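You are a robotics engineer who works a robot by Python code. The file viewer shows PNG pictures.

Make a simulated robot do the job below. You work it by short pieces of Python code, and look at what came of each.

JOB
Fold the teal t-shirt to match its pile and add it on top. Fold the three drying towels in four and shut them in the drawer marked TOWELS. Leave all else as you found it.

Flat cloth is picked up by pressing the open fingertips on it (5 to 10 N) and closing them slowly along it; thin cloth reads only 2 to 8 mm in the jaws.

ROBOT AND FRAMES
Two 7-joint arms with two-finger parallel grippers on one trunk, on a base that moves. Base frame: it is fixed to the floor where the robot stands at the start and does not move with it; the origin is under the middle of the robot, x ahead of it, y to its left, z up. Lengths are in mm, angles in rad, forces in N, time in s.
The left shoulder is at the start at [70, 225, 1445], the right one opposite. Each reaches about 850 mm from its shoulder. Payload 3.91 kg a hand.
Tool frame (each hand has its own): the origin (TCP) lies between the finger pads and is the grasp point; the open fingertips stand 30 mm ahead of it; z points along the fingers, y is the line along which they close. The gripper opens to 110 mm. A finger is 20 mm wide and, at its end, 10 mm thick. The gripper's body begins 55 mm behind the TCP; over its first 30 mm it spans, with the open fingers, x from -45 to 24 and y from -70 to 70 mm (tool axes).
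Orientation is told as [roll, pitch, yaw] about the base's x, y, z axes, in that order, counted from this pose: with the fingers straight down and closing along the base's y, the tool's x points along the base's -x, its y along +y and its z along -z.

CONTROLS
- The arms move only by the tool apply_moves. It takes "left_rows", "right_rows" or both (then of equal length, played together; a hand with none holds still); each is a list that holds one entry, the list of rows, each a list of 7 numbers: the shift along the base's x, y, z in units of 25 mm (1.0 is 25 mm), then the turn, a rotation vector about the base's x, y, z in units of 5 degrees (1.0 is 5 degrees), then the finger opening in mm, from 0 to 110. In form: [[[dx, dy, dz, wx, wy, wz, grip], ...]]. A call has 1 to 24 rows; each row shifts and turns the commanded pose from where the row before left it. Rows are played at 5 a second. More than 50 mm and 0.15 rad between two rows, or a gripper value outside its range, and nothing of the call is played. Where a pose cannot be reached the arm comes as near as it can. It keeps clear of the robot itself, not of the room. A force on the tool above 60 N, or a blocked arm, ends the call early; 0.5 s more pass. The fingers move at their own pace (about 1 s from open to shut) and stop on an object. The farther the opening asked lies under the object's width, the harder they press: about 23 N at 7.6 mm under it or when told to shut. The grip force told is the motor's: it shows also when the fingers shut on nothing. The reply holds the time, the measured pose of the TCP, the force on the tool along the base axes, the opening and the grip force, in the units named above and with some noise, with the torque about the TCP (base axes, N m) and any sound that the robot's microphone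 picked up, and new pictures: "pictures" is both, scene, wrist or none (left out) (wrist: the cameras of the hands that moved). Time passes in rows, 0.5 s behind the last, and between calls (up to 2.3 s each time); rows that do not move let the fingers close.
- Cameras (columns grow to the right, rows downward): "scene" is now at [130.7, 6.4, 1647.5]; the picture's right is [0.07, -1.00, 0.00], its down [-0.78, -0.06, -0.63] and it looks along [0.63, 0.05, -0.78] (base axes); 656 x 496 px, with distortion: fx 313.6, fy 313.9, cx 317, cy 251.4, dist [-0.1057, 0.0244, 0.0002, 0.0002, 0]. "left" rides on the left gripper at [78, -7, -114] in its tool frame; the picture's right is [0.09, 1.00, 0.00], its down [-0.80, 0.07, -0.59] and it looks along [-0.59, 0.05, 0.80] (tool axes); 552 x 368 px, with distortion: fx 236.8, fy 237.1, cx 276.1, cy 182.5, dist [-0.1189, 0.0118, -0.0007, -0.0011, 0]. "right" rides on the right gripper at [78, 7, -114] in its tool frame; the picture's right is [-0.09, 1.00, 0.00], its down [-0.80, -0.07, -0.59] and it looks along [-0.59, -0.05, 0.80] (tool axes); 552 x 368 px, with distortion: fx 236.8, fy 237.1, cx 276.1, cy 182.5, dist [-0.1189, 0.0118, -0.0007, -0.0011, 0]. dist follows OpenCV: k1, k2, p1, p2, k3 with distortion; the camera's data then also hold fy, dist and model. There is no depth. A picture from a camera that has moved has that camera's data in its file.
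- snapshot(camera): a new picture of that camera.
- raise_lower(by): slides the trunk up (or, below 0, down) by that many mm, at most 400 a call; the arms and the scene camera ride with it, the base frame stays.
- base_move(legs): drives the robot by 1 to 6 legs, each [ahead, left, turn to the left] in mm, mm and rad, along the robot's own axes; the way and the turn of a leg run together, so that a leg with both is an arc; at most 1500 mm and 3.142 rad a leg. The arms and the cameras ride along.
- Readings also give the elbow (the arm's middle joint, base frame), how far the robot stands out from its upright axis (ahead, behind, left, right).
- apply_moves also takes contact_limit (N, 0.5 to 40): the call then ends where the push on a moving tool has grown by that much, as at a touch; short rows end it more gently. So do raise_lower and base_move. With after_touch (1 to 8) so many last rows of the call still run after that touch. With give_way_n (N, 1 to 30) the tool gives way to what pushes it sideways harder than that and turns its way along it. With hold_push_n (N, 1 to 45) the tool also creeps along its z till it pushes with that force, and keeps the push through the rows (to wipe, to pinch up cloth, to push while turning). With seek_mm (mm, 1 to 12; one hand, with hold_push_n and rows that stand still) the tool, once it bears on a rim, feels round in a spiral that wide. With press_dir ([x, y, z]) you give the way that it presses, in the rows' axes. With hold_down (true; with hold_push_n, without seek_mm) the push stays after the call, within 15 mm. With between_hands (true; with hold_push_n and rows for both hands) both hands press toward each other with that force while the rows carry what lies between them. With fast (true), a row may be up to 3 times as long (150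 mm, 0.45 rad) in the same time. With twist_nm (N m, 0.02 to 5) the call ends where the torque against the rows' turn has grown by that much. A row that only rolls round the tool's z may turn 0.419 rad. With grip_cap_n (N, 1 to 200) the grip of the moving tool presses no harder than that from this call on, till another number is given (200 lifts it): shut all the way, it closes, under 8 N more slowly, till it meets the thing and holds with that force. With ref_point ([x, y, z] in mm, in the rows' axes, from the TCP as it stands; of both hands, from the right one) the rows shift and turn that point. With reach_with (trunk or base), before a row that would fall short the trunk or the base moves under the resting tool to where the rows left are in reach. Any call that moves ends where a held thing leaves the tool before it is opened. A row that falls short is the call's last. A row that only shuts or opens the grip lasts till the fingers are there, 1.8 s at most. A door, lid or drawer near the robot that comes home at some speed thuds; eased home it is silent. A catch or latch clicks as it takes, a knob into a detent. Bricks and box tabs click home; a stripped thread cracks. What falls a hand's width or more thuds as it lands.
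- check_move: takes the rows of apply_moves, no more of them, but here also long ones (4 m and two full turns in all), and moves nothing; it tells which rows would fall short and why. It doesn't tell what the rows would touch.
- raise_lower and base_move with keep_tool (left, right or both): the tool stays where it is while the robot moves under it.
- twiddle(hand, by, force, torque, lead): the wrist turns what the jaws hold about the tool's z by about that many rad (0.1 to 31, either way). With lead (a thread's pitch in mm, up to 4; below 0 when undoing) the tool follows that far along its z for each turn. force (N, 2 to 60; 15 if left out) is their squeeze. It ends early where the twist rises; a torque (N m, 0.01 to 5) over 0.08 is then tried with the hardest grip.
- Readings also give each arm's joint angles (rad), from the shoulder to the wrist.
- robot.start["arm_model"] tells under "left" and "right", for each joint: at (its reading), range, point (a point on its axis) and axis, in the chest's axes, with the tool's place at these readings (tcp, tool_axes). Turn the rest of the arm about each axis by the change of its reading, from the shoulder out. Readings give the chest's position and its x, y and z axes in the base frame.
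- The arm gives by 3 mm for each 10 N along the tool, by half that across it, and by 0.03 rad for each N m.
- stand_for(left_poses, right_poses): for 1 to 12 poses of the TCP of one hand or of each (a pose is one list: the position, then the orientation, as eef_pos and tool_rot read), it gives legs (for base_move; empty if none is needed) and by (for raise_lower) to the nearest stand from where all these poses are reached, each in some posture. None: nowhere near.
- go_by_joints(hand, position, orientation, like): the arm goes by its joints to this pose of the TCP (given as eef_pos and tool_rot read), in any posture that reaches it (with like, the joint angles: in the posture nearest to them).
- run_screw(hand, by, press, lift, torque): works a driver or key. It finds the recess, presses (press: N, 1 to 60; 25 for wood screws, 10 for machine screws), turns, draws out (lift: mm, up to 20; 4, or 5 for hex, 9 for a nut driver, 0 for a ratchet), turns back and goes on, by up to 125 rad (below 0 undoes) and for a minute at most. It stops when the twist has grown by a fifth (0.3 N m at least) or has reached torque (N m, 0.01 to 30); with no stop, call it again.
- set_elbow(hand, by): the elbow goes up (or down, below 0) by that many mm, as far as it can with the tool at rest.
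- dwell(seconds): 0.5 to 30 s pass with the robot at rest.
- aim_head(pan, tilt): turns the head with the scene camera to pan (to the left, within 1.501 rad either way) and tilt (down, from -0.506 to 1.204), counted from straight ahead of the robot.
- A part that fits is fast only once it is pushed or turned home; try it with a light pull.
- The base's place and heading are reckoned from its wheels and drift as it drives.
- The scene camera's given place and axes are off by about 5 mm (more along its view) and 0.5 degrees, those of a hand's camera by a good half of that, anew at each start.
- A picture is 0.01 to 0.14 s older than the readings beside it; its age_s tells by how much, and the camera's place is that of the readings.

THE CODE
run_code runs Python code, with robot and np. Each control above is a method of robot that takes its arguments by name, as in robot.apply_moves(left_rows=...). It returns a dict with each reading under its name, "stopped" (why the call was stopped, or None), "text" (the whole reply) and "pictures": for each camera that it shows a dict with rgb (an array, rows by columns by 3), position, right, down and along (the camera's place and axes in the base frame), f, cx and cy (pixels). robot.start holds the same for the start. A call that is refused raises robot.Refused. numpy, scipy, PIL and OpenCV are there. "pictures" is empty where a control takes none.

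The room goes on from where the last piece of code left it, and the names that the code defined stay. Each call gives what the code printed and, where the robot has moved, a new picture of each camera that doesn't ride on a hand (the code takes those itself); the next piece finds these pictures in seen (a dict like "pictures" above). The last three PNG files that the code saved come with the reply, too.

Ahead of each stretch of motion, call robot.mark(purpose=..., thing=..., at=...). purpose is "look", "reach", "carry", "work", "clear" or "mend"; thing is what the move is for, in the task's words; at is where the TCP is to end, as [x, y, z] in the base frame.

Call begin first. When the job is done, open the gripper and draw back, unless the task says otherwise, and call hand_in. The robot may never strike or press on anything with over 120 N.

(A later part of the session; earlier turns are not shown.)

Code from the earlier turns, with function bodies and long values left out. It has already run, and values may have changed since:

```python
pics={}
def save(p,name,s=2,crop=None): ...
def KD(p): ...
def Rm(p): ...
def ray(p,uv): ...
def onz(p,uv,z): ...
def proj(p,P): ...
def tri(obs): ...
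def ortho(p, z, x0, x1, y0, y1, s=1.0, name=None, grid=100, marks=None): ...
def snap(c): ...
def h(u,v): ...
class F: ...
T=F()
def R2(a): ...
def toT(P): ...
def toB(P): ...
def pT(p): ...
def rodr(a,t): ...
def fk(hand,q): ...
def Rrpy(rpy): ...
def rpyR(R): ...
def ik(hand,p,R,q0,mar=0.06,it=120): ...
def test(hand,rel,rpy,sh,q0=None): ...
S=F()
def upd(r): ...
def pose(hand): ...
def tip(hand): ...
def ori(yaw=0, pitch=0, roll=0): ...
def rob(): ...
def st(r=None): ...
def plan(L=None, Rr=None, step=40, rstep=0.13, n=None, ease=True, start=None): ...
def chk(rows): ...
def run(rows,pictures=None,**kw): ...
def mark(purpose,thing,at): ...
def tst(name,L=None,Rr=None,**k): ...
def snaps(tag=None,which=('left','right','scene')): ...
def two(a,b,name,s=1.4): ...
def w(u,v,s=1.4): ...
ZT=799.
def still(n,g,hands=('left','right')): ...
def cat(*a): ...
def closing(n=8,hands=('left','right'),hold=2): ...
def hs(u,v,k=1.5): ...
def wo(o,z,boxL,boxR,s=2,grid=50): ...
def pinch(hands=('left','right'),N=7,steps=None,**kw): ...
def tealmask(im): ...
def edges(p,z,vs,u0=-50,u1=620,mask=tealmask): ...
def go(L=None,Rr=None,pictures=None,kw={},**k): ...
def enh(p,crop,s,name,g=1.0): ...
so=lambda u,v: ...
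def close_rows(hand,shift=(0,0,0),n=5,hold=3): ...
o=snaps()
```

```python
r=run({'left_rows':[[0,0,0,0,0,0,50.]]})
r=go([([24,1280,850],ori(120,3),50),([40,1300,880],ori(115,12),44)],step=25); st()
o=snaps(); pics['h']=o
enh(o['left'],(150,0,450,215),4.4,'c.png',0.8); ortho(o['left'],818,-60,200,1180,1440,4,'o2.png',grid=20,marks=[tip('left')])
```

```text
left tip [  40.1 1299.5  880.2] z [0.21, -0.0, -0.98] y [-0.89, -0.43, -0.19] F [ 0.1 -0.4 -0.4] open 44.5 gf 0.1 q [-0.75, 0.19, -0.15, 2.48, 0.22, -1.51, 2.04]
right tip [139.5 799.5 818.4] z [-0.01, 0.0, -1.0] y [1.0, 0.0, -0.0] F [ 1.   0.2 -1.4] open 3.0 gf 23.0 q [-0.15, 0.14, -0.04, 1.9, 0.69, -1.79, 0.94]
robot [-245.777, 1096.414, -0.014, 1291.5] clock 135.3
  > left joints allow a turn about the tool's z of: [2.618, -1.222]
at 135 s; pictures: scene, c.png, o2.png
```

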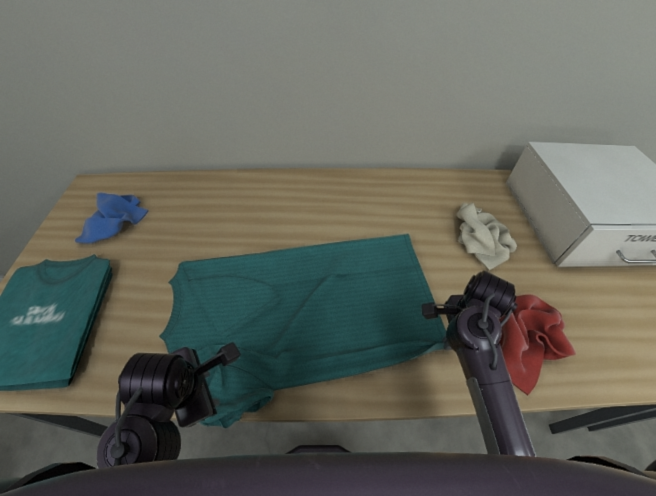

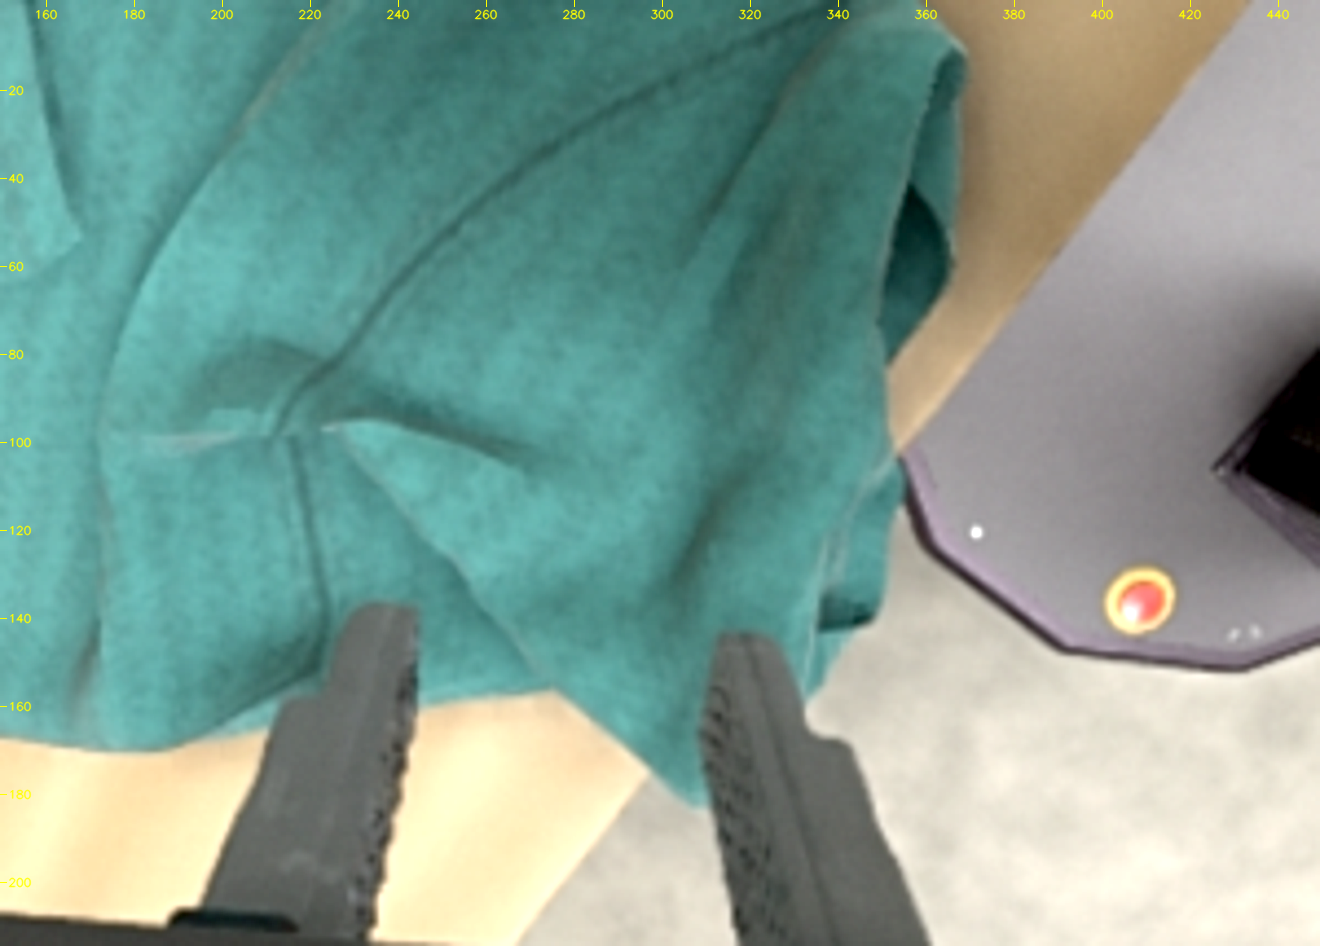

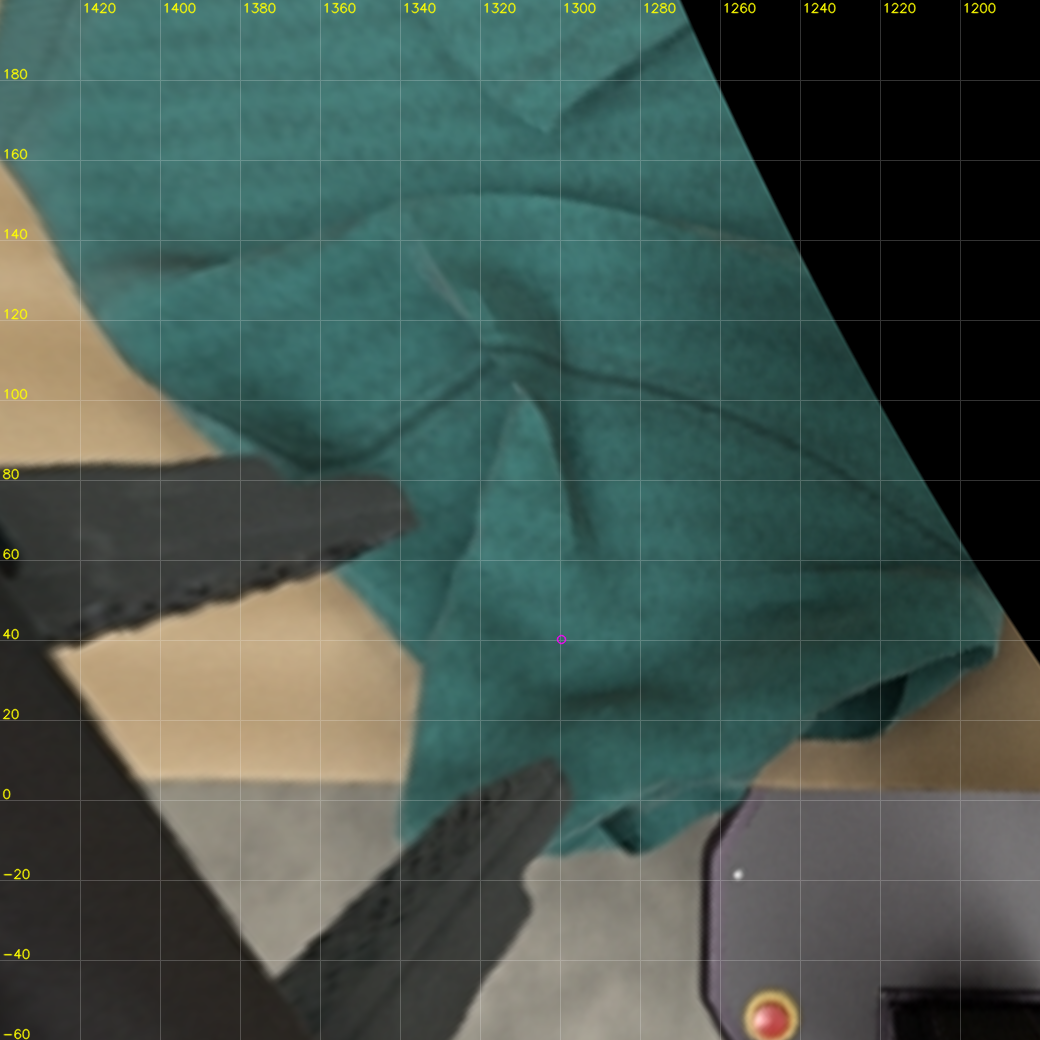

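```python
enh(o['scene'],(185,340,305,436),10,'c.png',0.9)
```

```text
at 135 s; pictures: c.png
```

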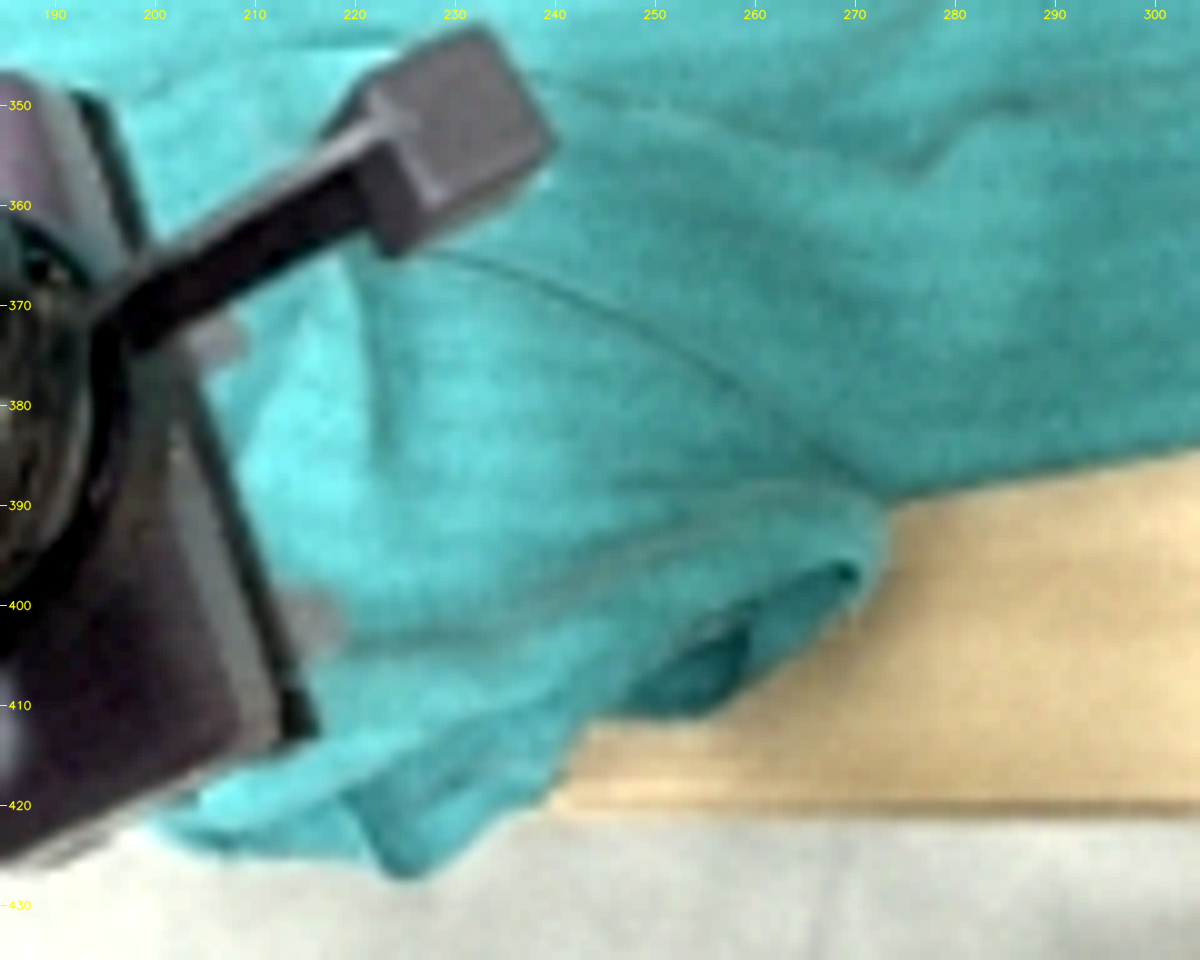

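```python
print('tip',tri([(o['left'],(308,182)),(o['scene'],(199,421))]))
print('pleat end',tri([(o['left'],(349,141)),(o['scene'],(225,427))]))
print('underarm',tri([(o['left'],(366,12)),(o['scene'],(269.5,396.5))]))
print('rim',tri([(o['left'],(336,140)),(o['scene'],(219,418.5))]))
print('ridge',tri([(o['left'],(226,96)),(o['scene'],(218,365))]))
```

```text
tip (array([  -6.5, 1326.6,  831.4]), [array([ 4.8, -3.8]), array([-2.7, -1.2])])
pleat end (array([ -15.8, 1278.2,  811.5]), [array([ 2.7, -4.5]), array([-2.5,  0.1])])
underarm (array([  40. , 1190.1,  815.3]), [array([-0.9, -4.6]), array([-1.1,  1.3])])
rim (array([  -2.4, 1284.6,  825.5]), [array([ 0.6, -0.9]), array([-0.5,  0. ])])
ridge (array([  82.7, 1281.4,  893.9]), [array([ 0.7, -0.4]), array([-0.2, -0.1])])
at 135 s; pictures: none, as the robot has not moved
```

```python
mark("mend","teal t-shirt",[8,1328,835])
r=go([([10,1326,850],ori(100,3),50),([7,1329,806],ori(98,0),50)],step=18); st()
o=snaps(which=('left',)); enh(o['left'],(150,0,450,215),4.4,'c.png',0.8)
```

```text
left tip [   7.5 1329.3  806.3] z [0.01, -0.0, -1.0] y [-0.99, -0.14, -0.01] F [1.  0.  2.1] open 48.3 gf 0.0 q [-0.72, -0.02, 0.02, 2.27, 0.14, -1.55, 1.56]
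right tip [139.5 799.6 818.5] z [-0.01, 0.0, -1.0] y [1.0, 0.0, -0.0] F [ 0.2  0.8 -1.6] open 3.0 gf 23.1 q [-0.15, 0.14, -0.04, 1.9, 0.69, -1.79, 0.94]
robot [-245.777, 1096.414, -0.014, 1291.4] clock 137.1
  > left joints allow a turn about the tool's z of: [1.396, -2.094]
at 137 s; pictures: scene, c.png
```

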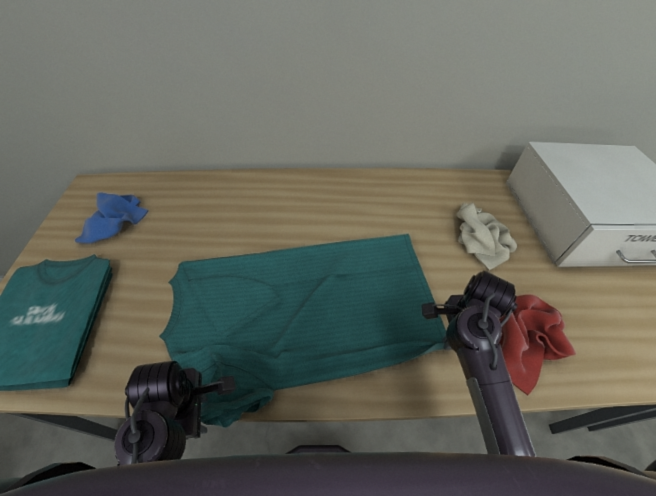

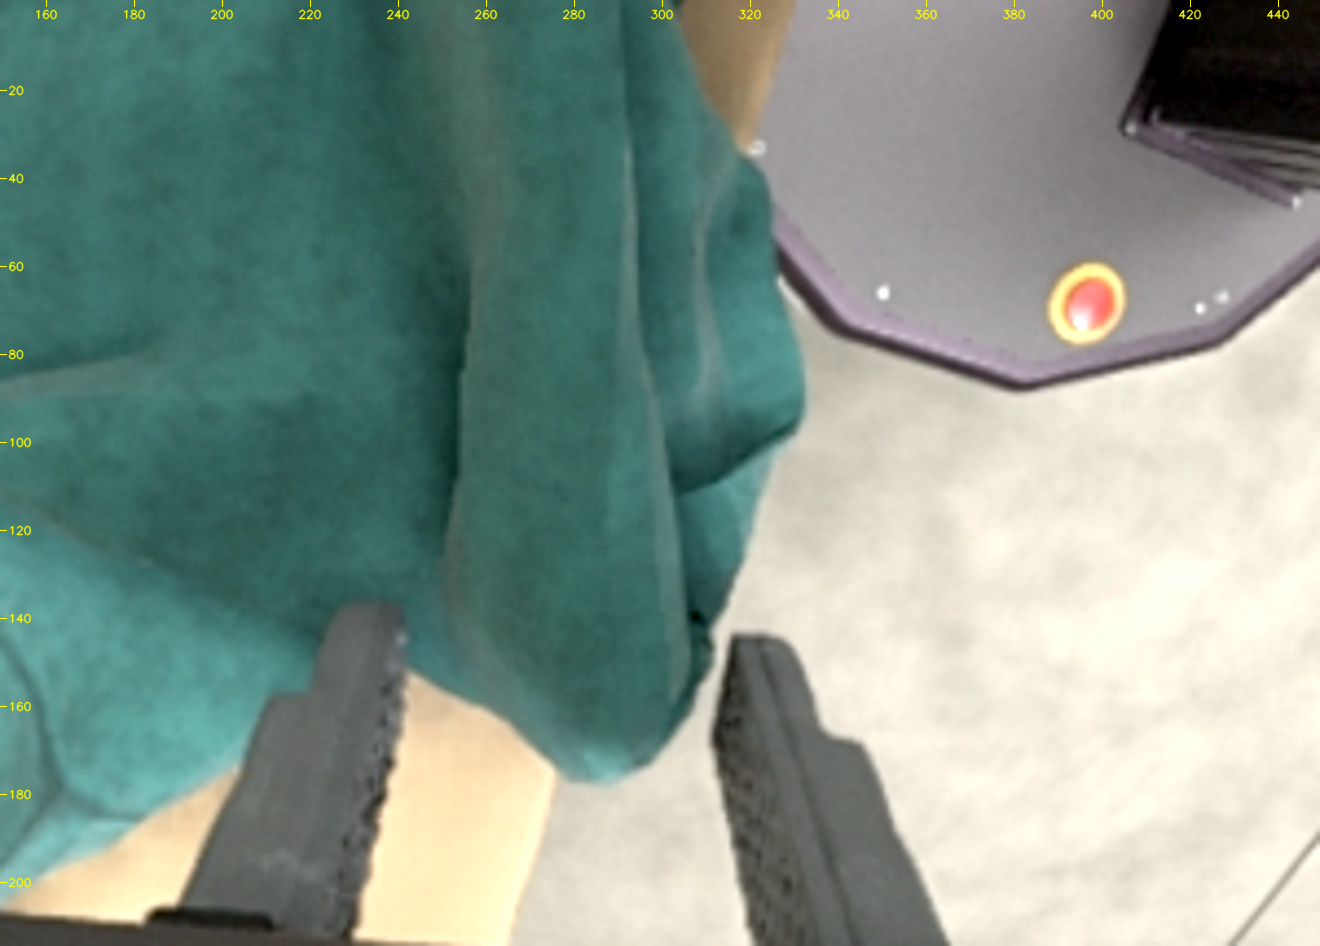

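```python
r=go([([5,1333,813],None,44)],step=10)
r=run(close_rows('left',n=3)); st()
r=go([([5,1330,880],ori(98,8))],step=18); st()
o=snaps(); enh(o['left'],(100,0,450,215),4,'c.png',0.8)
```

```text
left tip [   4.3 1333.6  813. ] z [0.01, 0.0, -1.0] y [-0.99, -0.14, -0.01] F [ 0.3 -0.1  0.4] open 2.3 gf 23.0 q [-0.73, -0.03, 0.03, 2.3, 0.14, -1.56, 1.55]
right tip [139.3 799.5 818.5] z [-0.01, 0.0, -1.0] y [1.0, 0.0, -0.0] F [ 0.2  0.8 -1.7] open 3.0 gf 23.0 q [-0.15, 0.14, -0.04, 1.9, 0.69, -1.79, 0.94]
robot [-245.777, 1096.414, -0.014, 1291.4] clock 145.8
  > left joints allow a turn about the tool's z of: [1.222, -2.094]
left tip [   5.  1329.6  880.3] z [0.13, -0.0, -0.99] y [-0.98, -0.14, -0.13] F [ 1.4 -0.3 -1.1] open 2.3 gf 23.2 q [-0.73, 0.39, -0.29, 2.51, 0.99, -1.59, 1.22]
right tip [139.2 799.6 818.6] z [-0.01, 0.0, -1.0] y [1.0, 0.0, -0.0] F [ 1.6  1.  -2.2] open 3.0 gf 22.6 q [-0.15, 0.15, -0.04, 1.9, 0.69, -1.8, 0.94]
robot [-245.66, 1096.494, -0.014, 1290.7] clock 148.1
  > left joints allow a turn about the tool's z of: [4.189, -1.92]
at 148 s; pictures: scene, c.png
```

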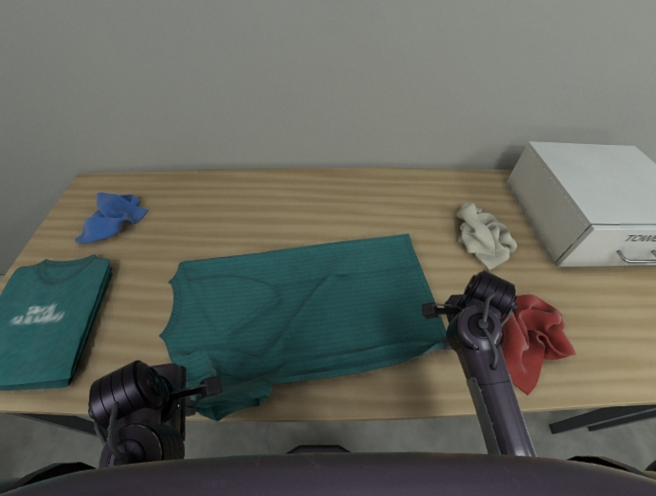

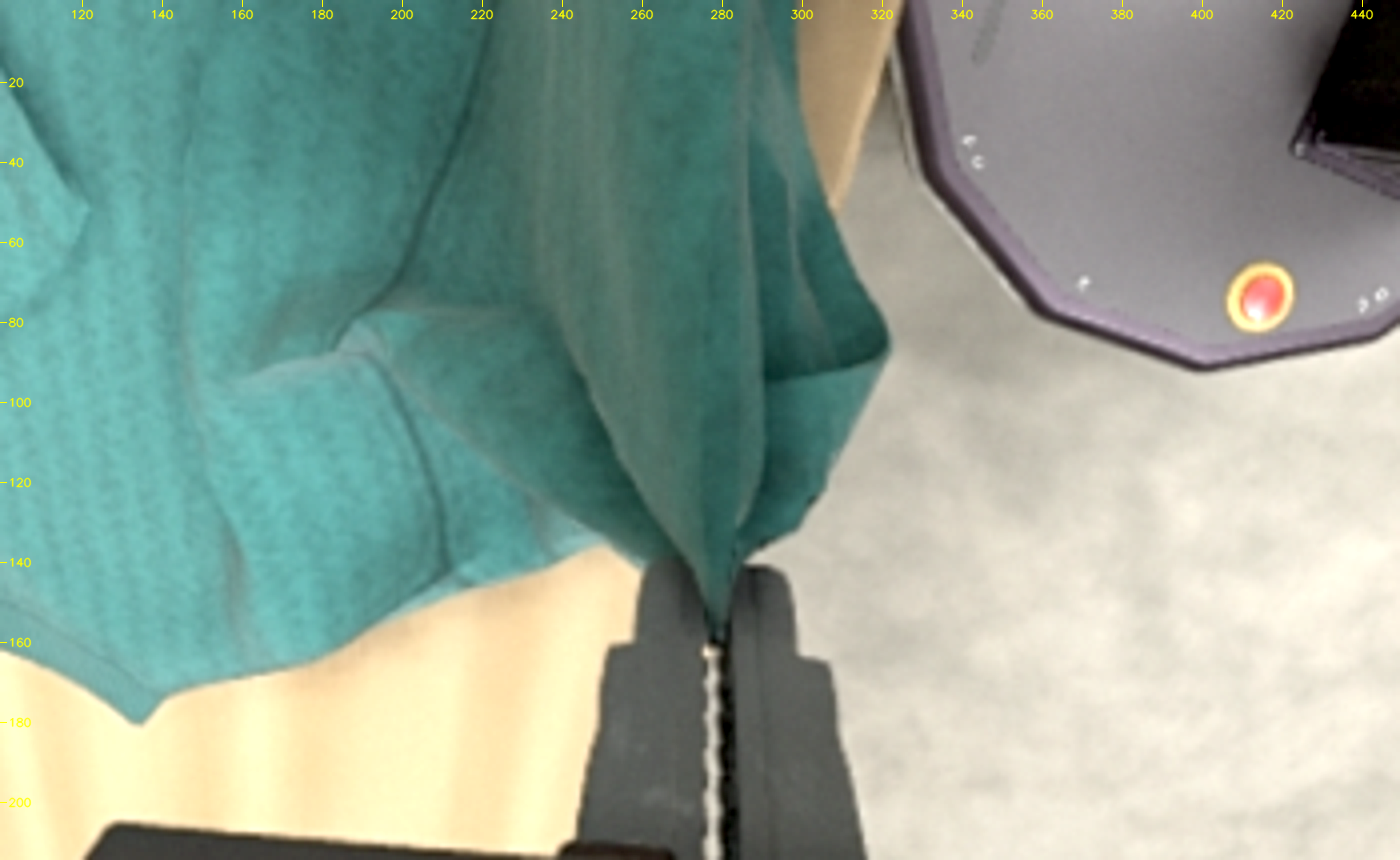

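```python
r=upd(robot.raise_lower(by=100,keep_tool='right')); st()
o=snaps(); two(o['left'],o['right'],'w.png'); save(o['scene'],'s.png',4,(130,220,480,460))
```

```text
left tip [   5.6 1330.4  979.5] z [0.13, -0.0, -0.99] y [-0.98, -0.14, -0.13] F [ 1.8 -0.9 -3.2] open 2.3 gf 23.1 q [-0.73, 0.39, -0.29, 2.51, 1.0, -1.59, 1.21]
right tip [140.  800.2 817.7] z [-0.01, 0.0, -1.0] y [1.0, 0.0, -0.0] F [-0.6  1.3 -2.1] open 3.0 gf 23.2 q [-0.12, -0.08, 0.12, 1.61, 0.6, -1.47, 0.83]
robot [-245.777, 1096.414, -0.014, 1390.8] clock 150.5
at 151 s; pictures: scene, w.png, s.png
```

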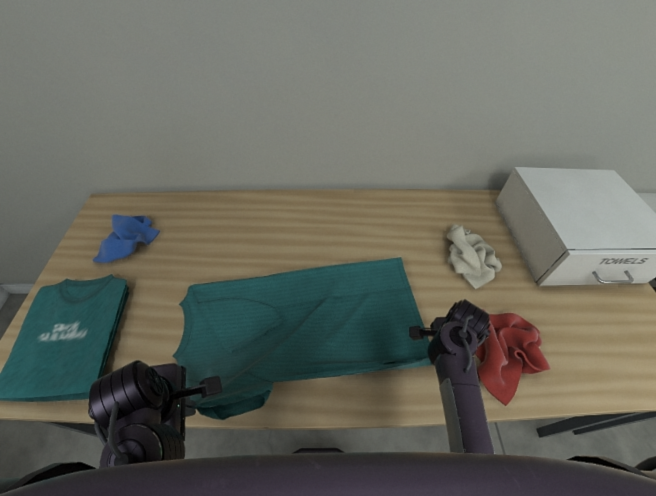

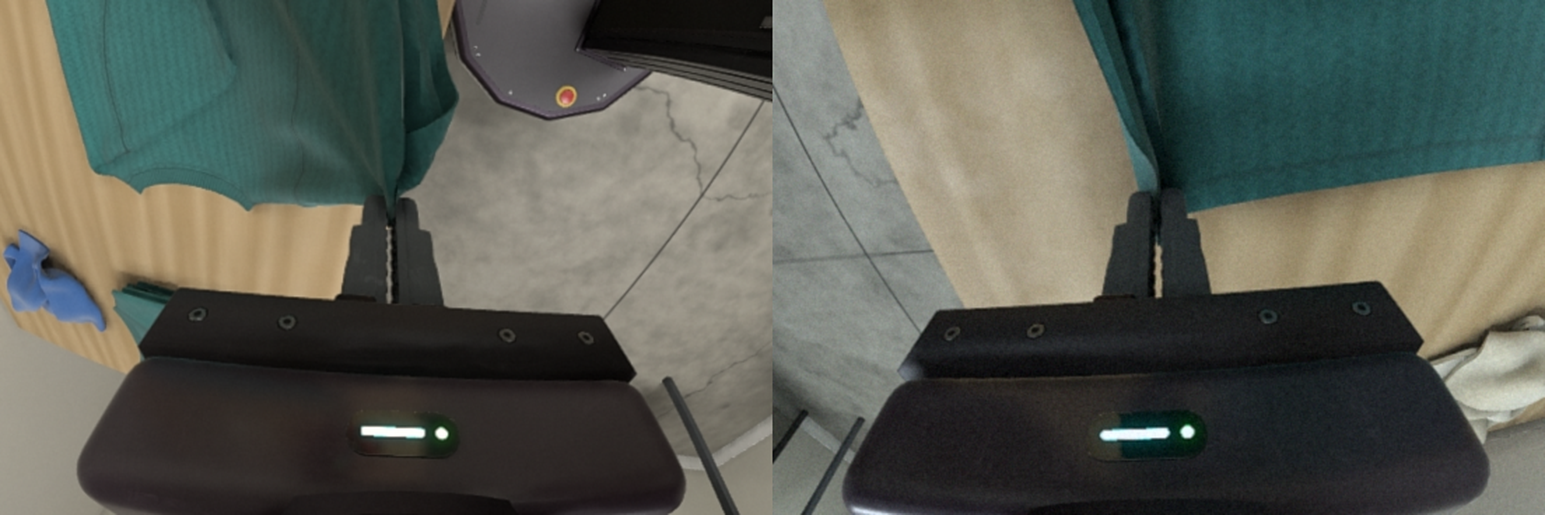

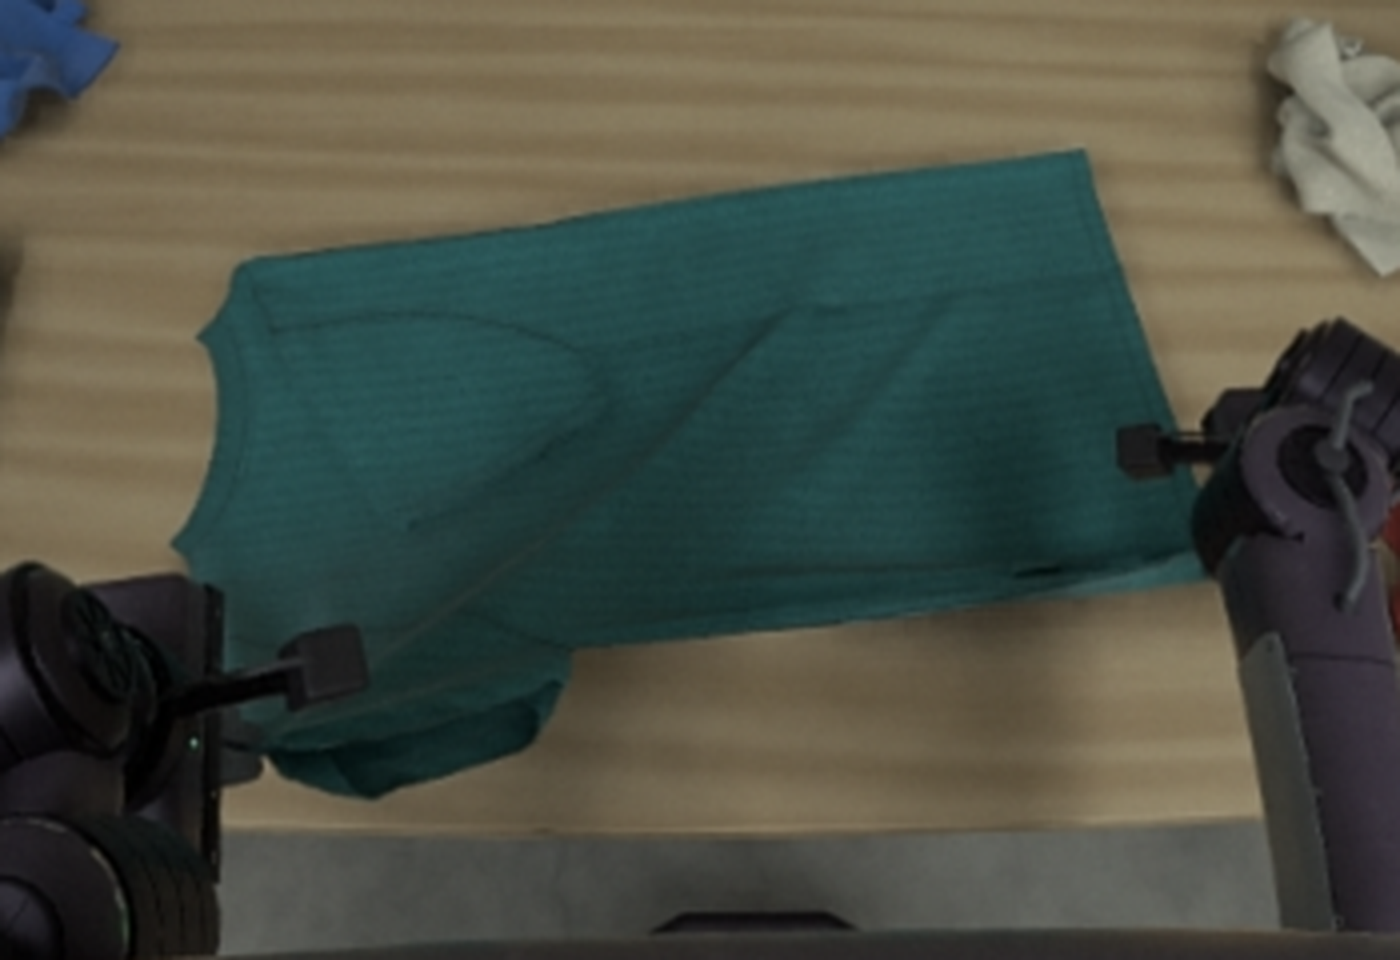

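```python
mark("work","teal t-shirt",[360,1309,848])
r=go([([85,1293,995],ori(98,18)),([200,1291,988],ori(98,18)),([295,1299,915],ori(98,8)),([352,1308,826],ori(98,2))],
     [([175,789,850],ori(-84)),([232,795,858],ori(-82)),([266,799,842],None),([286,802,817],None)],step=26); st()
o=snaps(); two(o['left'],o['right'],'w.png'); ortho(o['scene'],ZT+4,50,550,750,1550,1.8,'o.png',grid=50); print(edges(o['scene'],803,range(820,1470,60)))
```

```text
left tip [ 352.5 1307.8  826.2] z [0.04, -0.0, -1.0] y [-0.99, -0.13, -0.04] F [-0.5 -1.   1. ] open 2.3 gf 23.2 q [0.55, -0.11, 0.09, 0.82, 0.48, -1.28, 1.23]
right tip [286.  801.1 817.3] z [0.01, 0.0, -1.0] y [0.99, 0.14, 0.01] F [ 0.3  2.  -0.7] open 3.0 gf 22.7 q [0.35, -0.04, 0.14, 1.08, 0.47, -1.39, 0.84]
robot [-245.777, 1096.414, -0.014, 1390.6] clock 155.2
  > left joints allow a turn about the tool's z of: [6.283, -3.665]
  > right joints allow a turn about the tool's z of: [2.269, -6.283]
[(820, 214.0, 481.0), (880, 205.0, 474.0), (940, 196.0, 466.0), (1000, 188.0, 458.0), (1060, 180.0, 449.0), (1120, 175.0, 440.0), (1180, 168.0, 430.0), (1240, 162.0, 417.0), (1300, 159.0, 408.0), (1360, None, None), (1420, None, None)]
at 155 s; pictures: scene, w.png, o.png
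```

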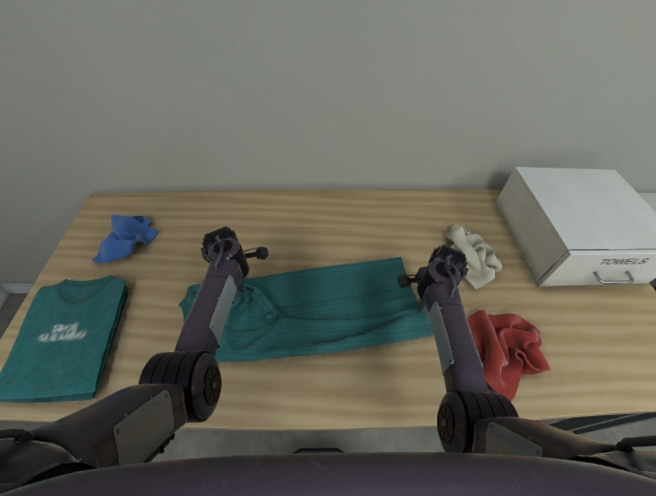

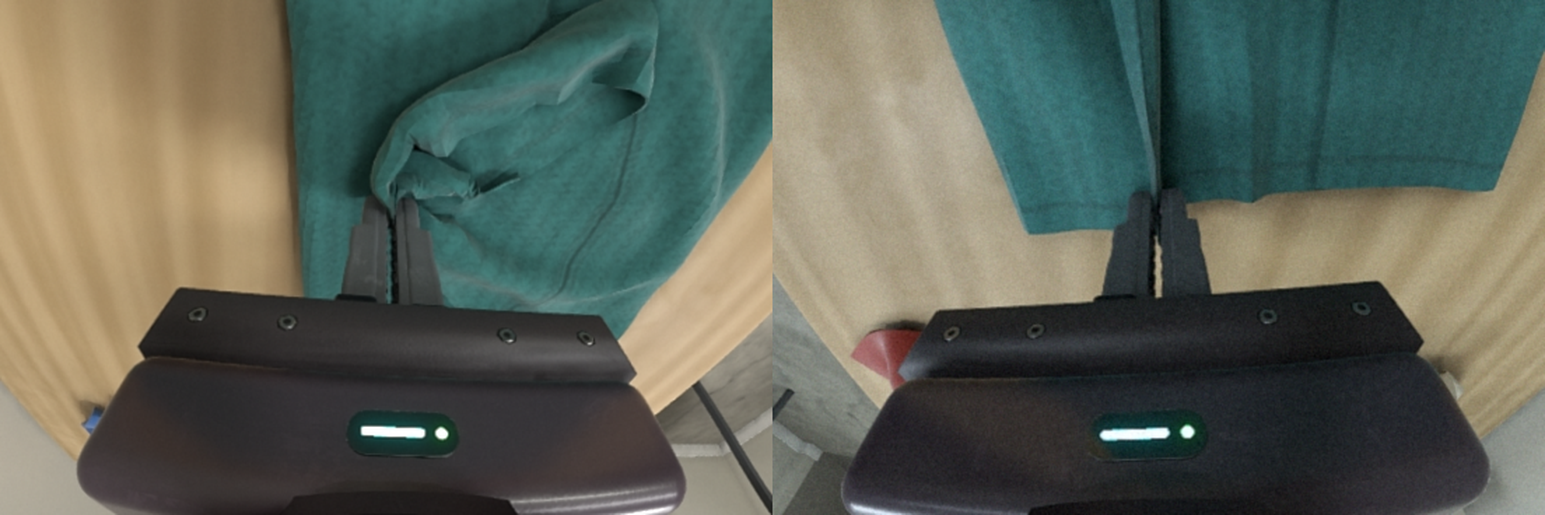

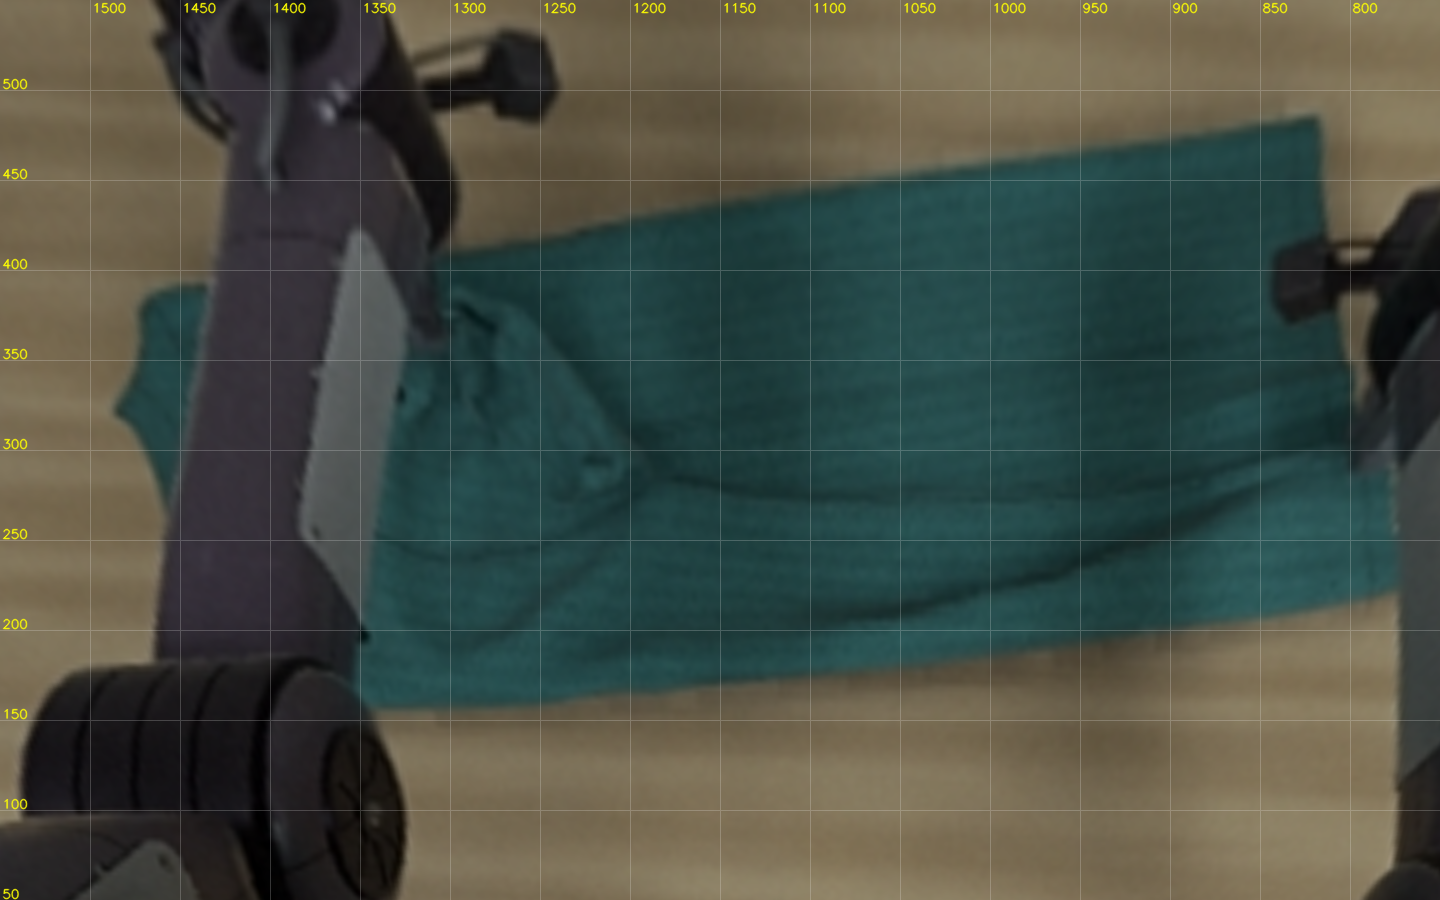

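```python
mark("mend","teal t-shirt",[302,1319,852])
r=go([([290,1305,905],ori(98,8)),([190,1300,960],ori(98,14)),([90,1303,945],ori(98,12)),([25,1312,890],ori(98,4))],
     [([268,799,838],None),([240,796,858],None),([222,794,862],None),([212,793,860],None)],step=28); st()
o=snaps(); two(o['left'],o['right'],'w.png'); ortho(o['scene'],ZT+4,-30,550,750,1550,1.6,'o.png',grid=50); print(edges(o['scene'],803,range(820,1470,60)))
```

```text
left tip [  23.2 1312.2  890.6] z [0.07, 0.0, -1.0] y [-0.99, -0.14, -0.07] F [ 2.1 -1.   2.5] open 2.3 gf 22.5 q [-0.62, 0.09, -0.24, 2.19, 0.9, -1.45, 1.07]
right tip [211.9 793.3 860.7] z [-0.0, -0.0, -1.0] y [0.99, 0.14, -0.0] F [ 1.1  1.3 -1.4] open 3.0 gf 23.0 q [0.08, 0.02, 0.06, 1.51, 0.56, -1.6, 0.79]
robot [-245.777, 1096.414, -0.014, 1390.6] clock 158.9
  > left joints allow a turn about the tool's z of: [5.934, -2.269]
  > right joints allow a turn about the tool's z of: [2.967, -5.585]
[(820, 195.0, 481.0), (880, 185.0, 473.0), (940, 175.0, 466.0), (1000, 155.0, 458.0), (1060, 135.0, 449.0), (1120, 116.0, 440.0), (1180, 58.0, 430.0), (1240, 34.0, 417.0), (1300, 28.0, 408.0), (1360, 136.0, 400.0), (1420, 148.0, 392.0)]
at 159 s; pictures: scene, w.png, o.png
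```

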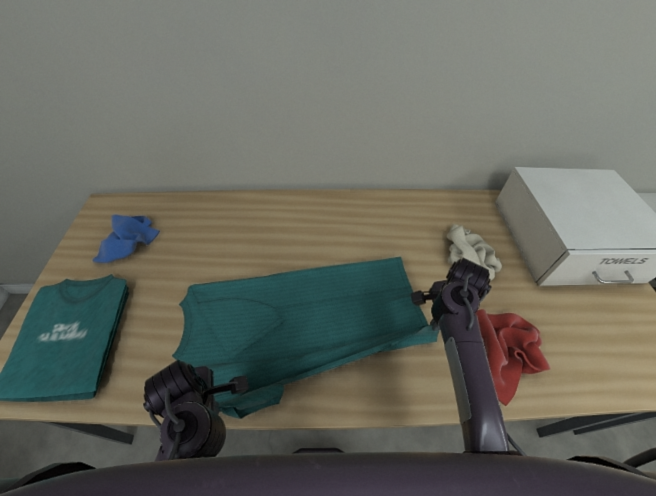

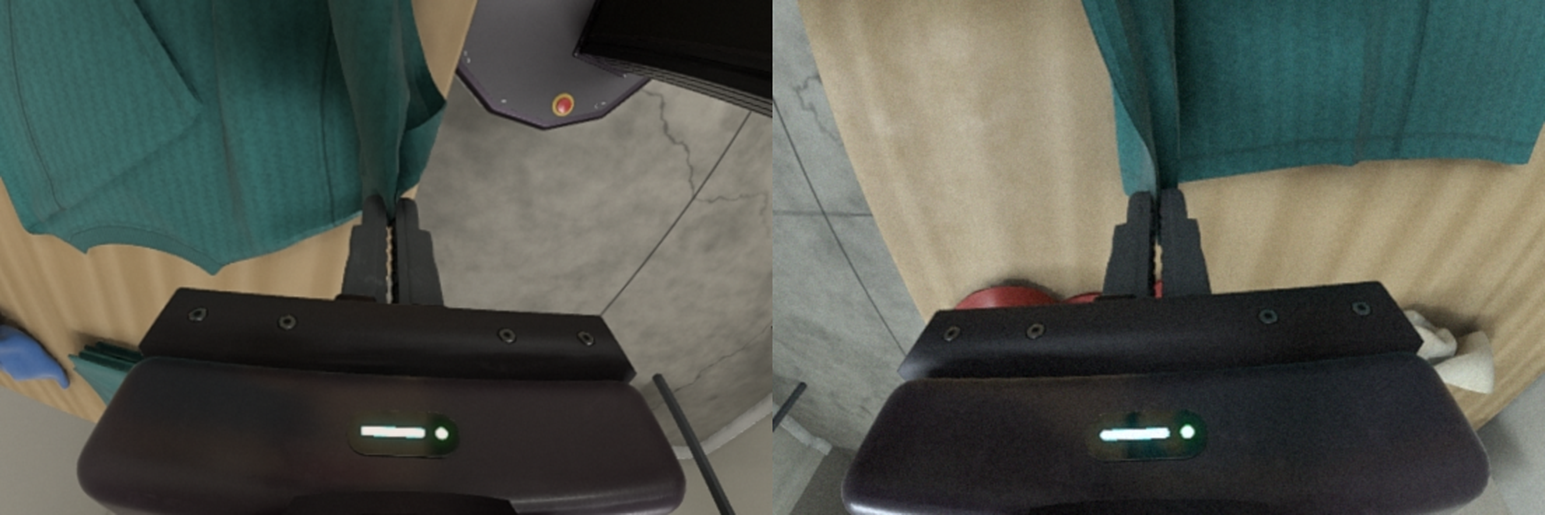

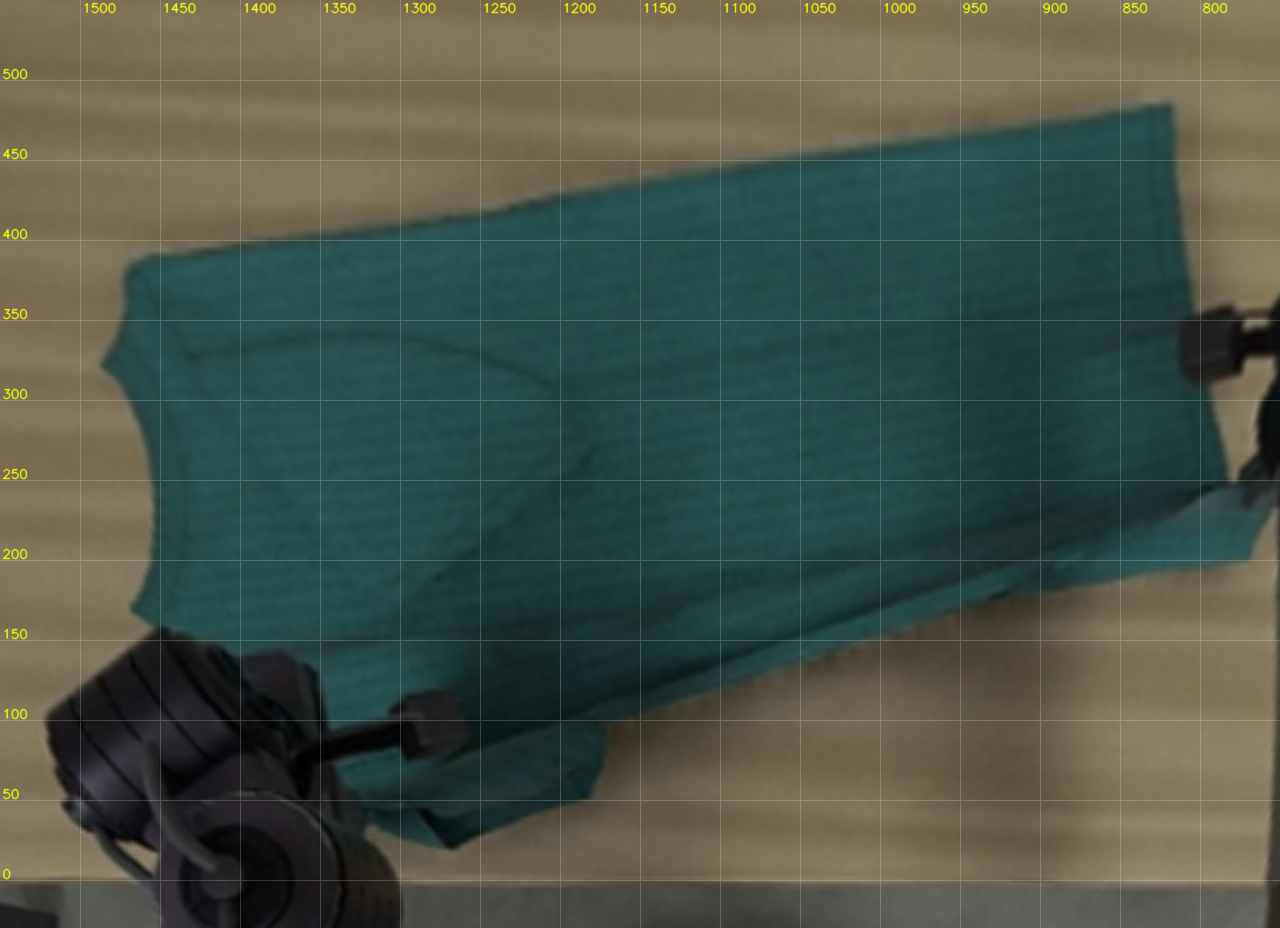

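```python
mark("work","teal t-shirt",[300,1319,852])
r=go([([90,1310,935],ori(98,12)),([170,1312,935],ori(98,12)),([240,1316,885],ori(98,5)),([282,1319,832],ori(98,0))],
     [([222,794,856],None),([238,796,848],None),([255,798,834],None),([268,799,817],None)],step=26); st()
o=snaps(); two(o['left'],o['right'],'w.png'); ortho(o['scene'],ZT+4,50,550,750,1550,1.8,'o.png',grid=50); print([(a,b,c,round((c-b)*.99)) for a,b,c in edges(o['scene'],803,range(830,1470,50)) if b])
```

```text
left tip [ 281.8 1319.3  831.5] z [0.0, -0.0, -1.0] y [-0.99, -0.14, -0.0] F [1.3 0.1 0.7] open 2.3 gf 22.9 q [0.3, -0.08, 0.0, 1.17, 0.65, -1.44, 1.11]
right tip [267.2 799.2 816.7] z [0.0, 0.0, -1.0] y [0.99, 0.14, 0.0] F [-1.   1.8 -2.1] open 3.0 gf 23.1 q [0.28, -0.04, 0.14, 1.16, 0.49, -1.41, 0.81]
robot [-245.777, 1096.414, -0.014, 1390.6] clock 162.8
  > left joints allow a turn about the tool's z of: [6.283, -0.873]
  > right joints allow a turn about the tool's z of: [1.571, -6.283]
[(830, 203.0, 481.0, 275), (880, 194.0, 473.0, 276), (930, 185.0, 467.0, 279), (980, 175.0, 460.0, 282), (1030, 165.0, 453.0, 285), (1080, 157.0, 446.0, 286), (1130, 150.0, 438.0, 285), (1180, 148.0, 430.0, 279), (1230, 144.0, 419.0, 272), (1280, 133.0, 404.0, 268), (1330, 126.0, 221.0, 94), (1430, 278.0, 381.0, 102)]
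at 163 s; pictures: scene, w.png, o.png
```

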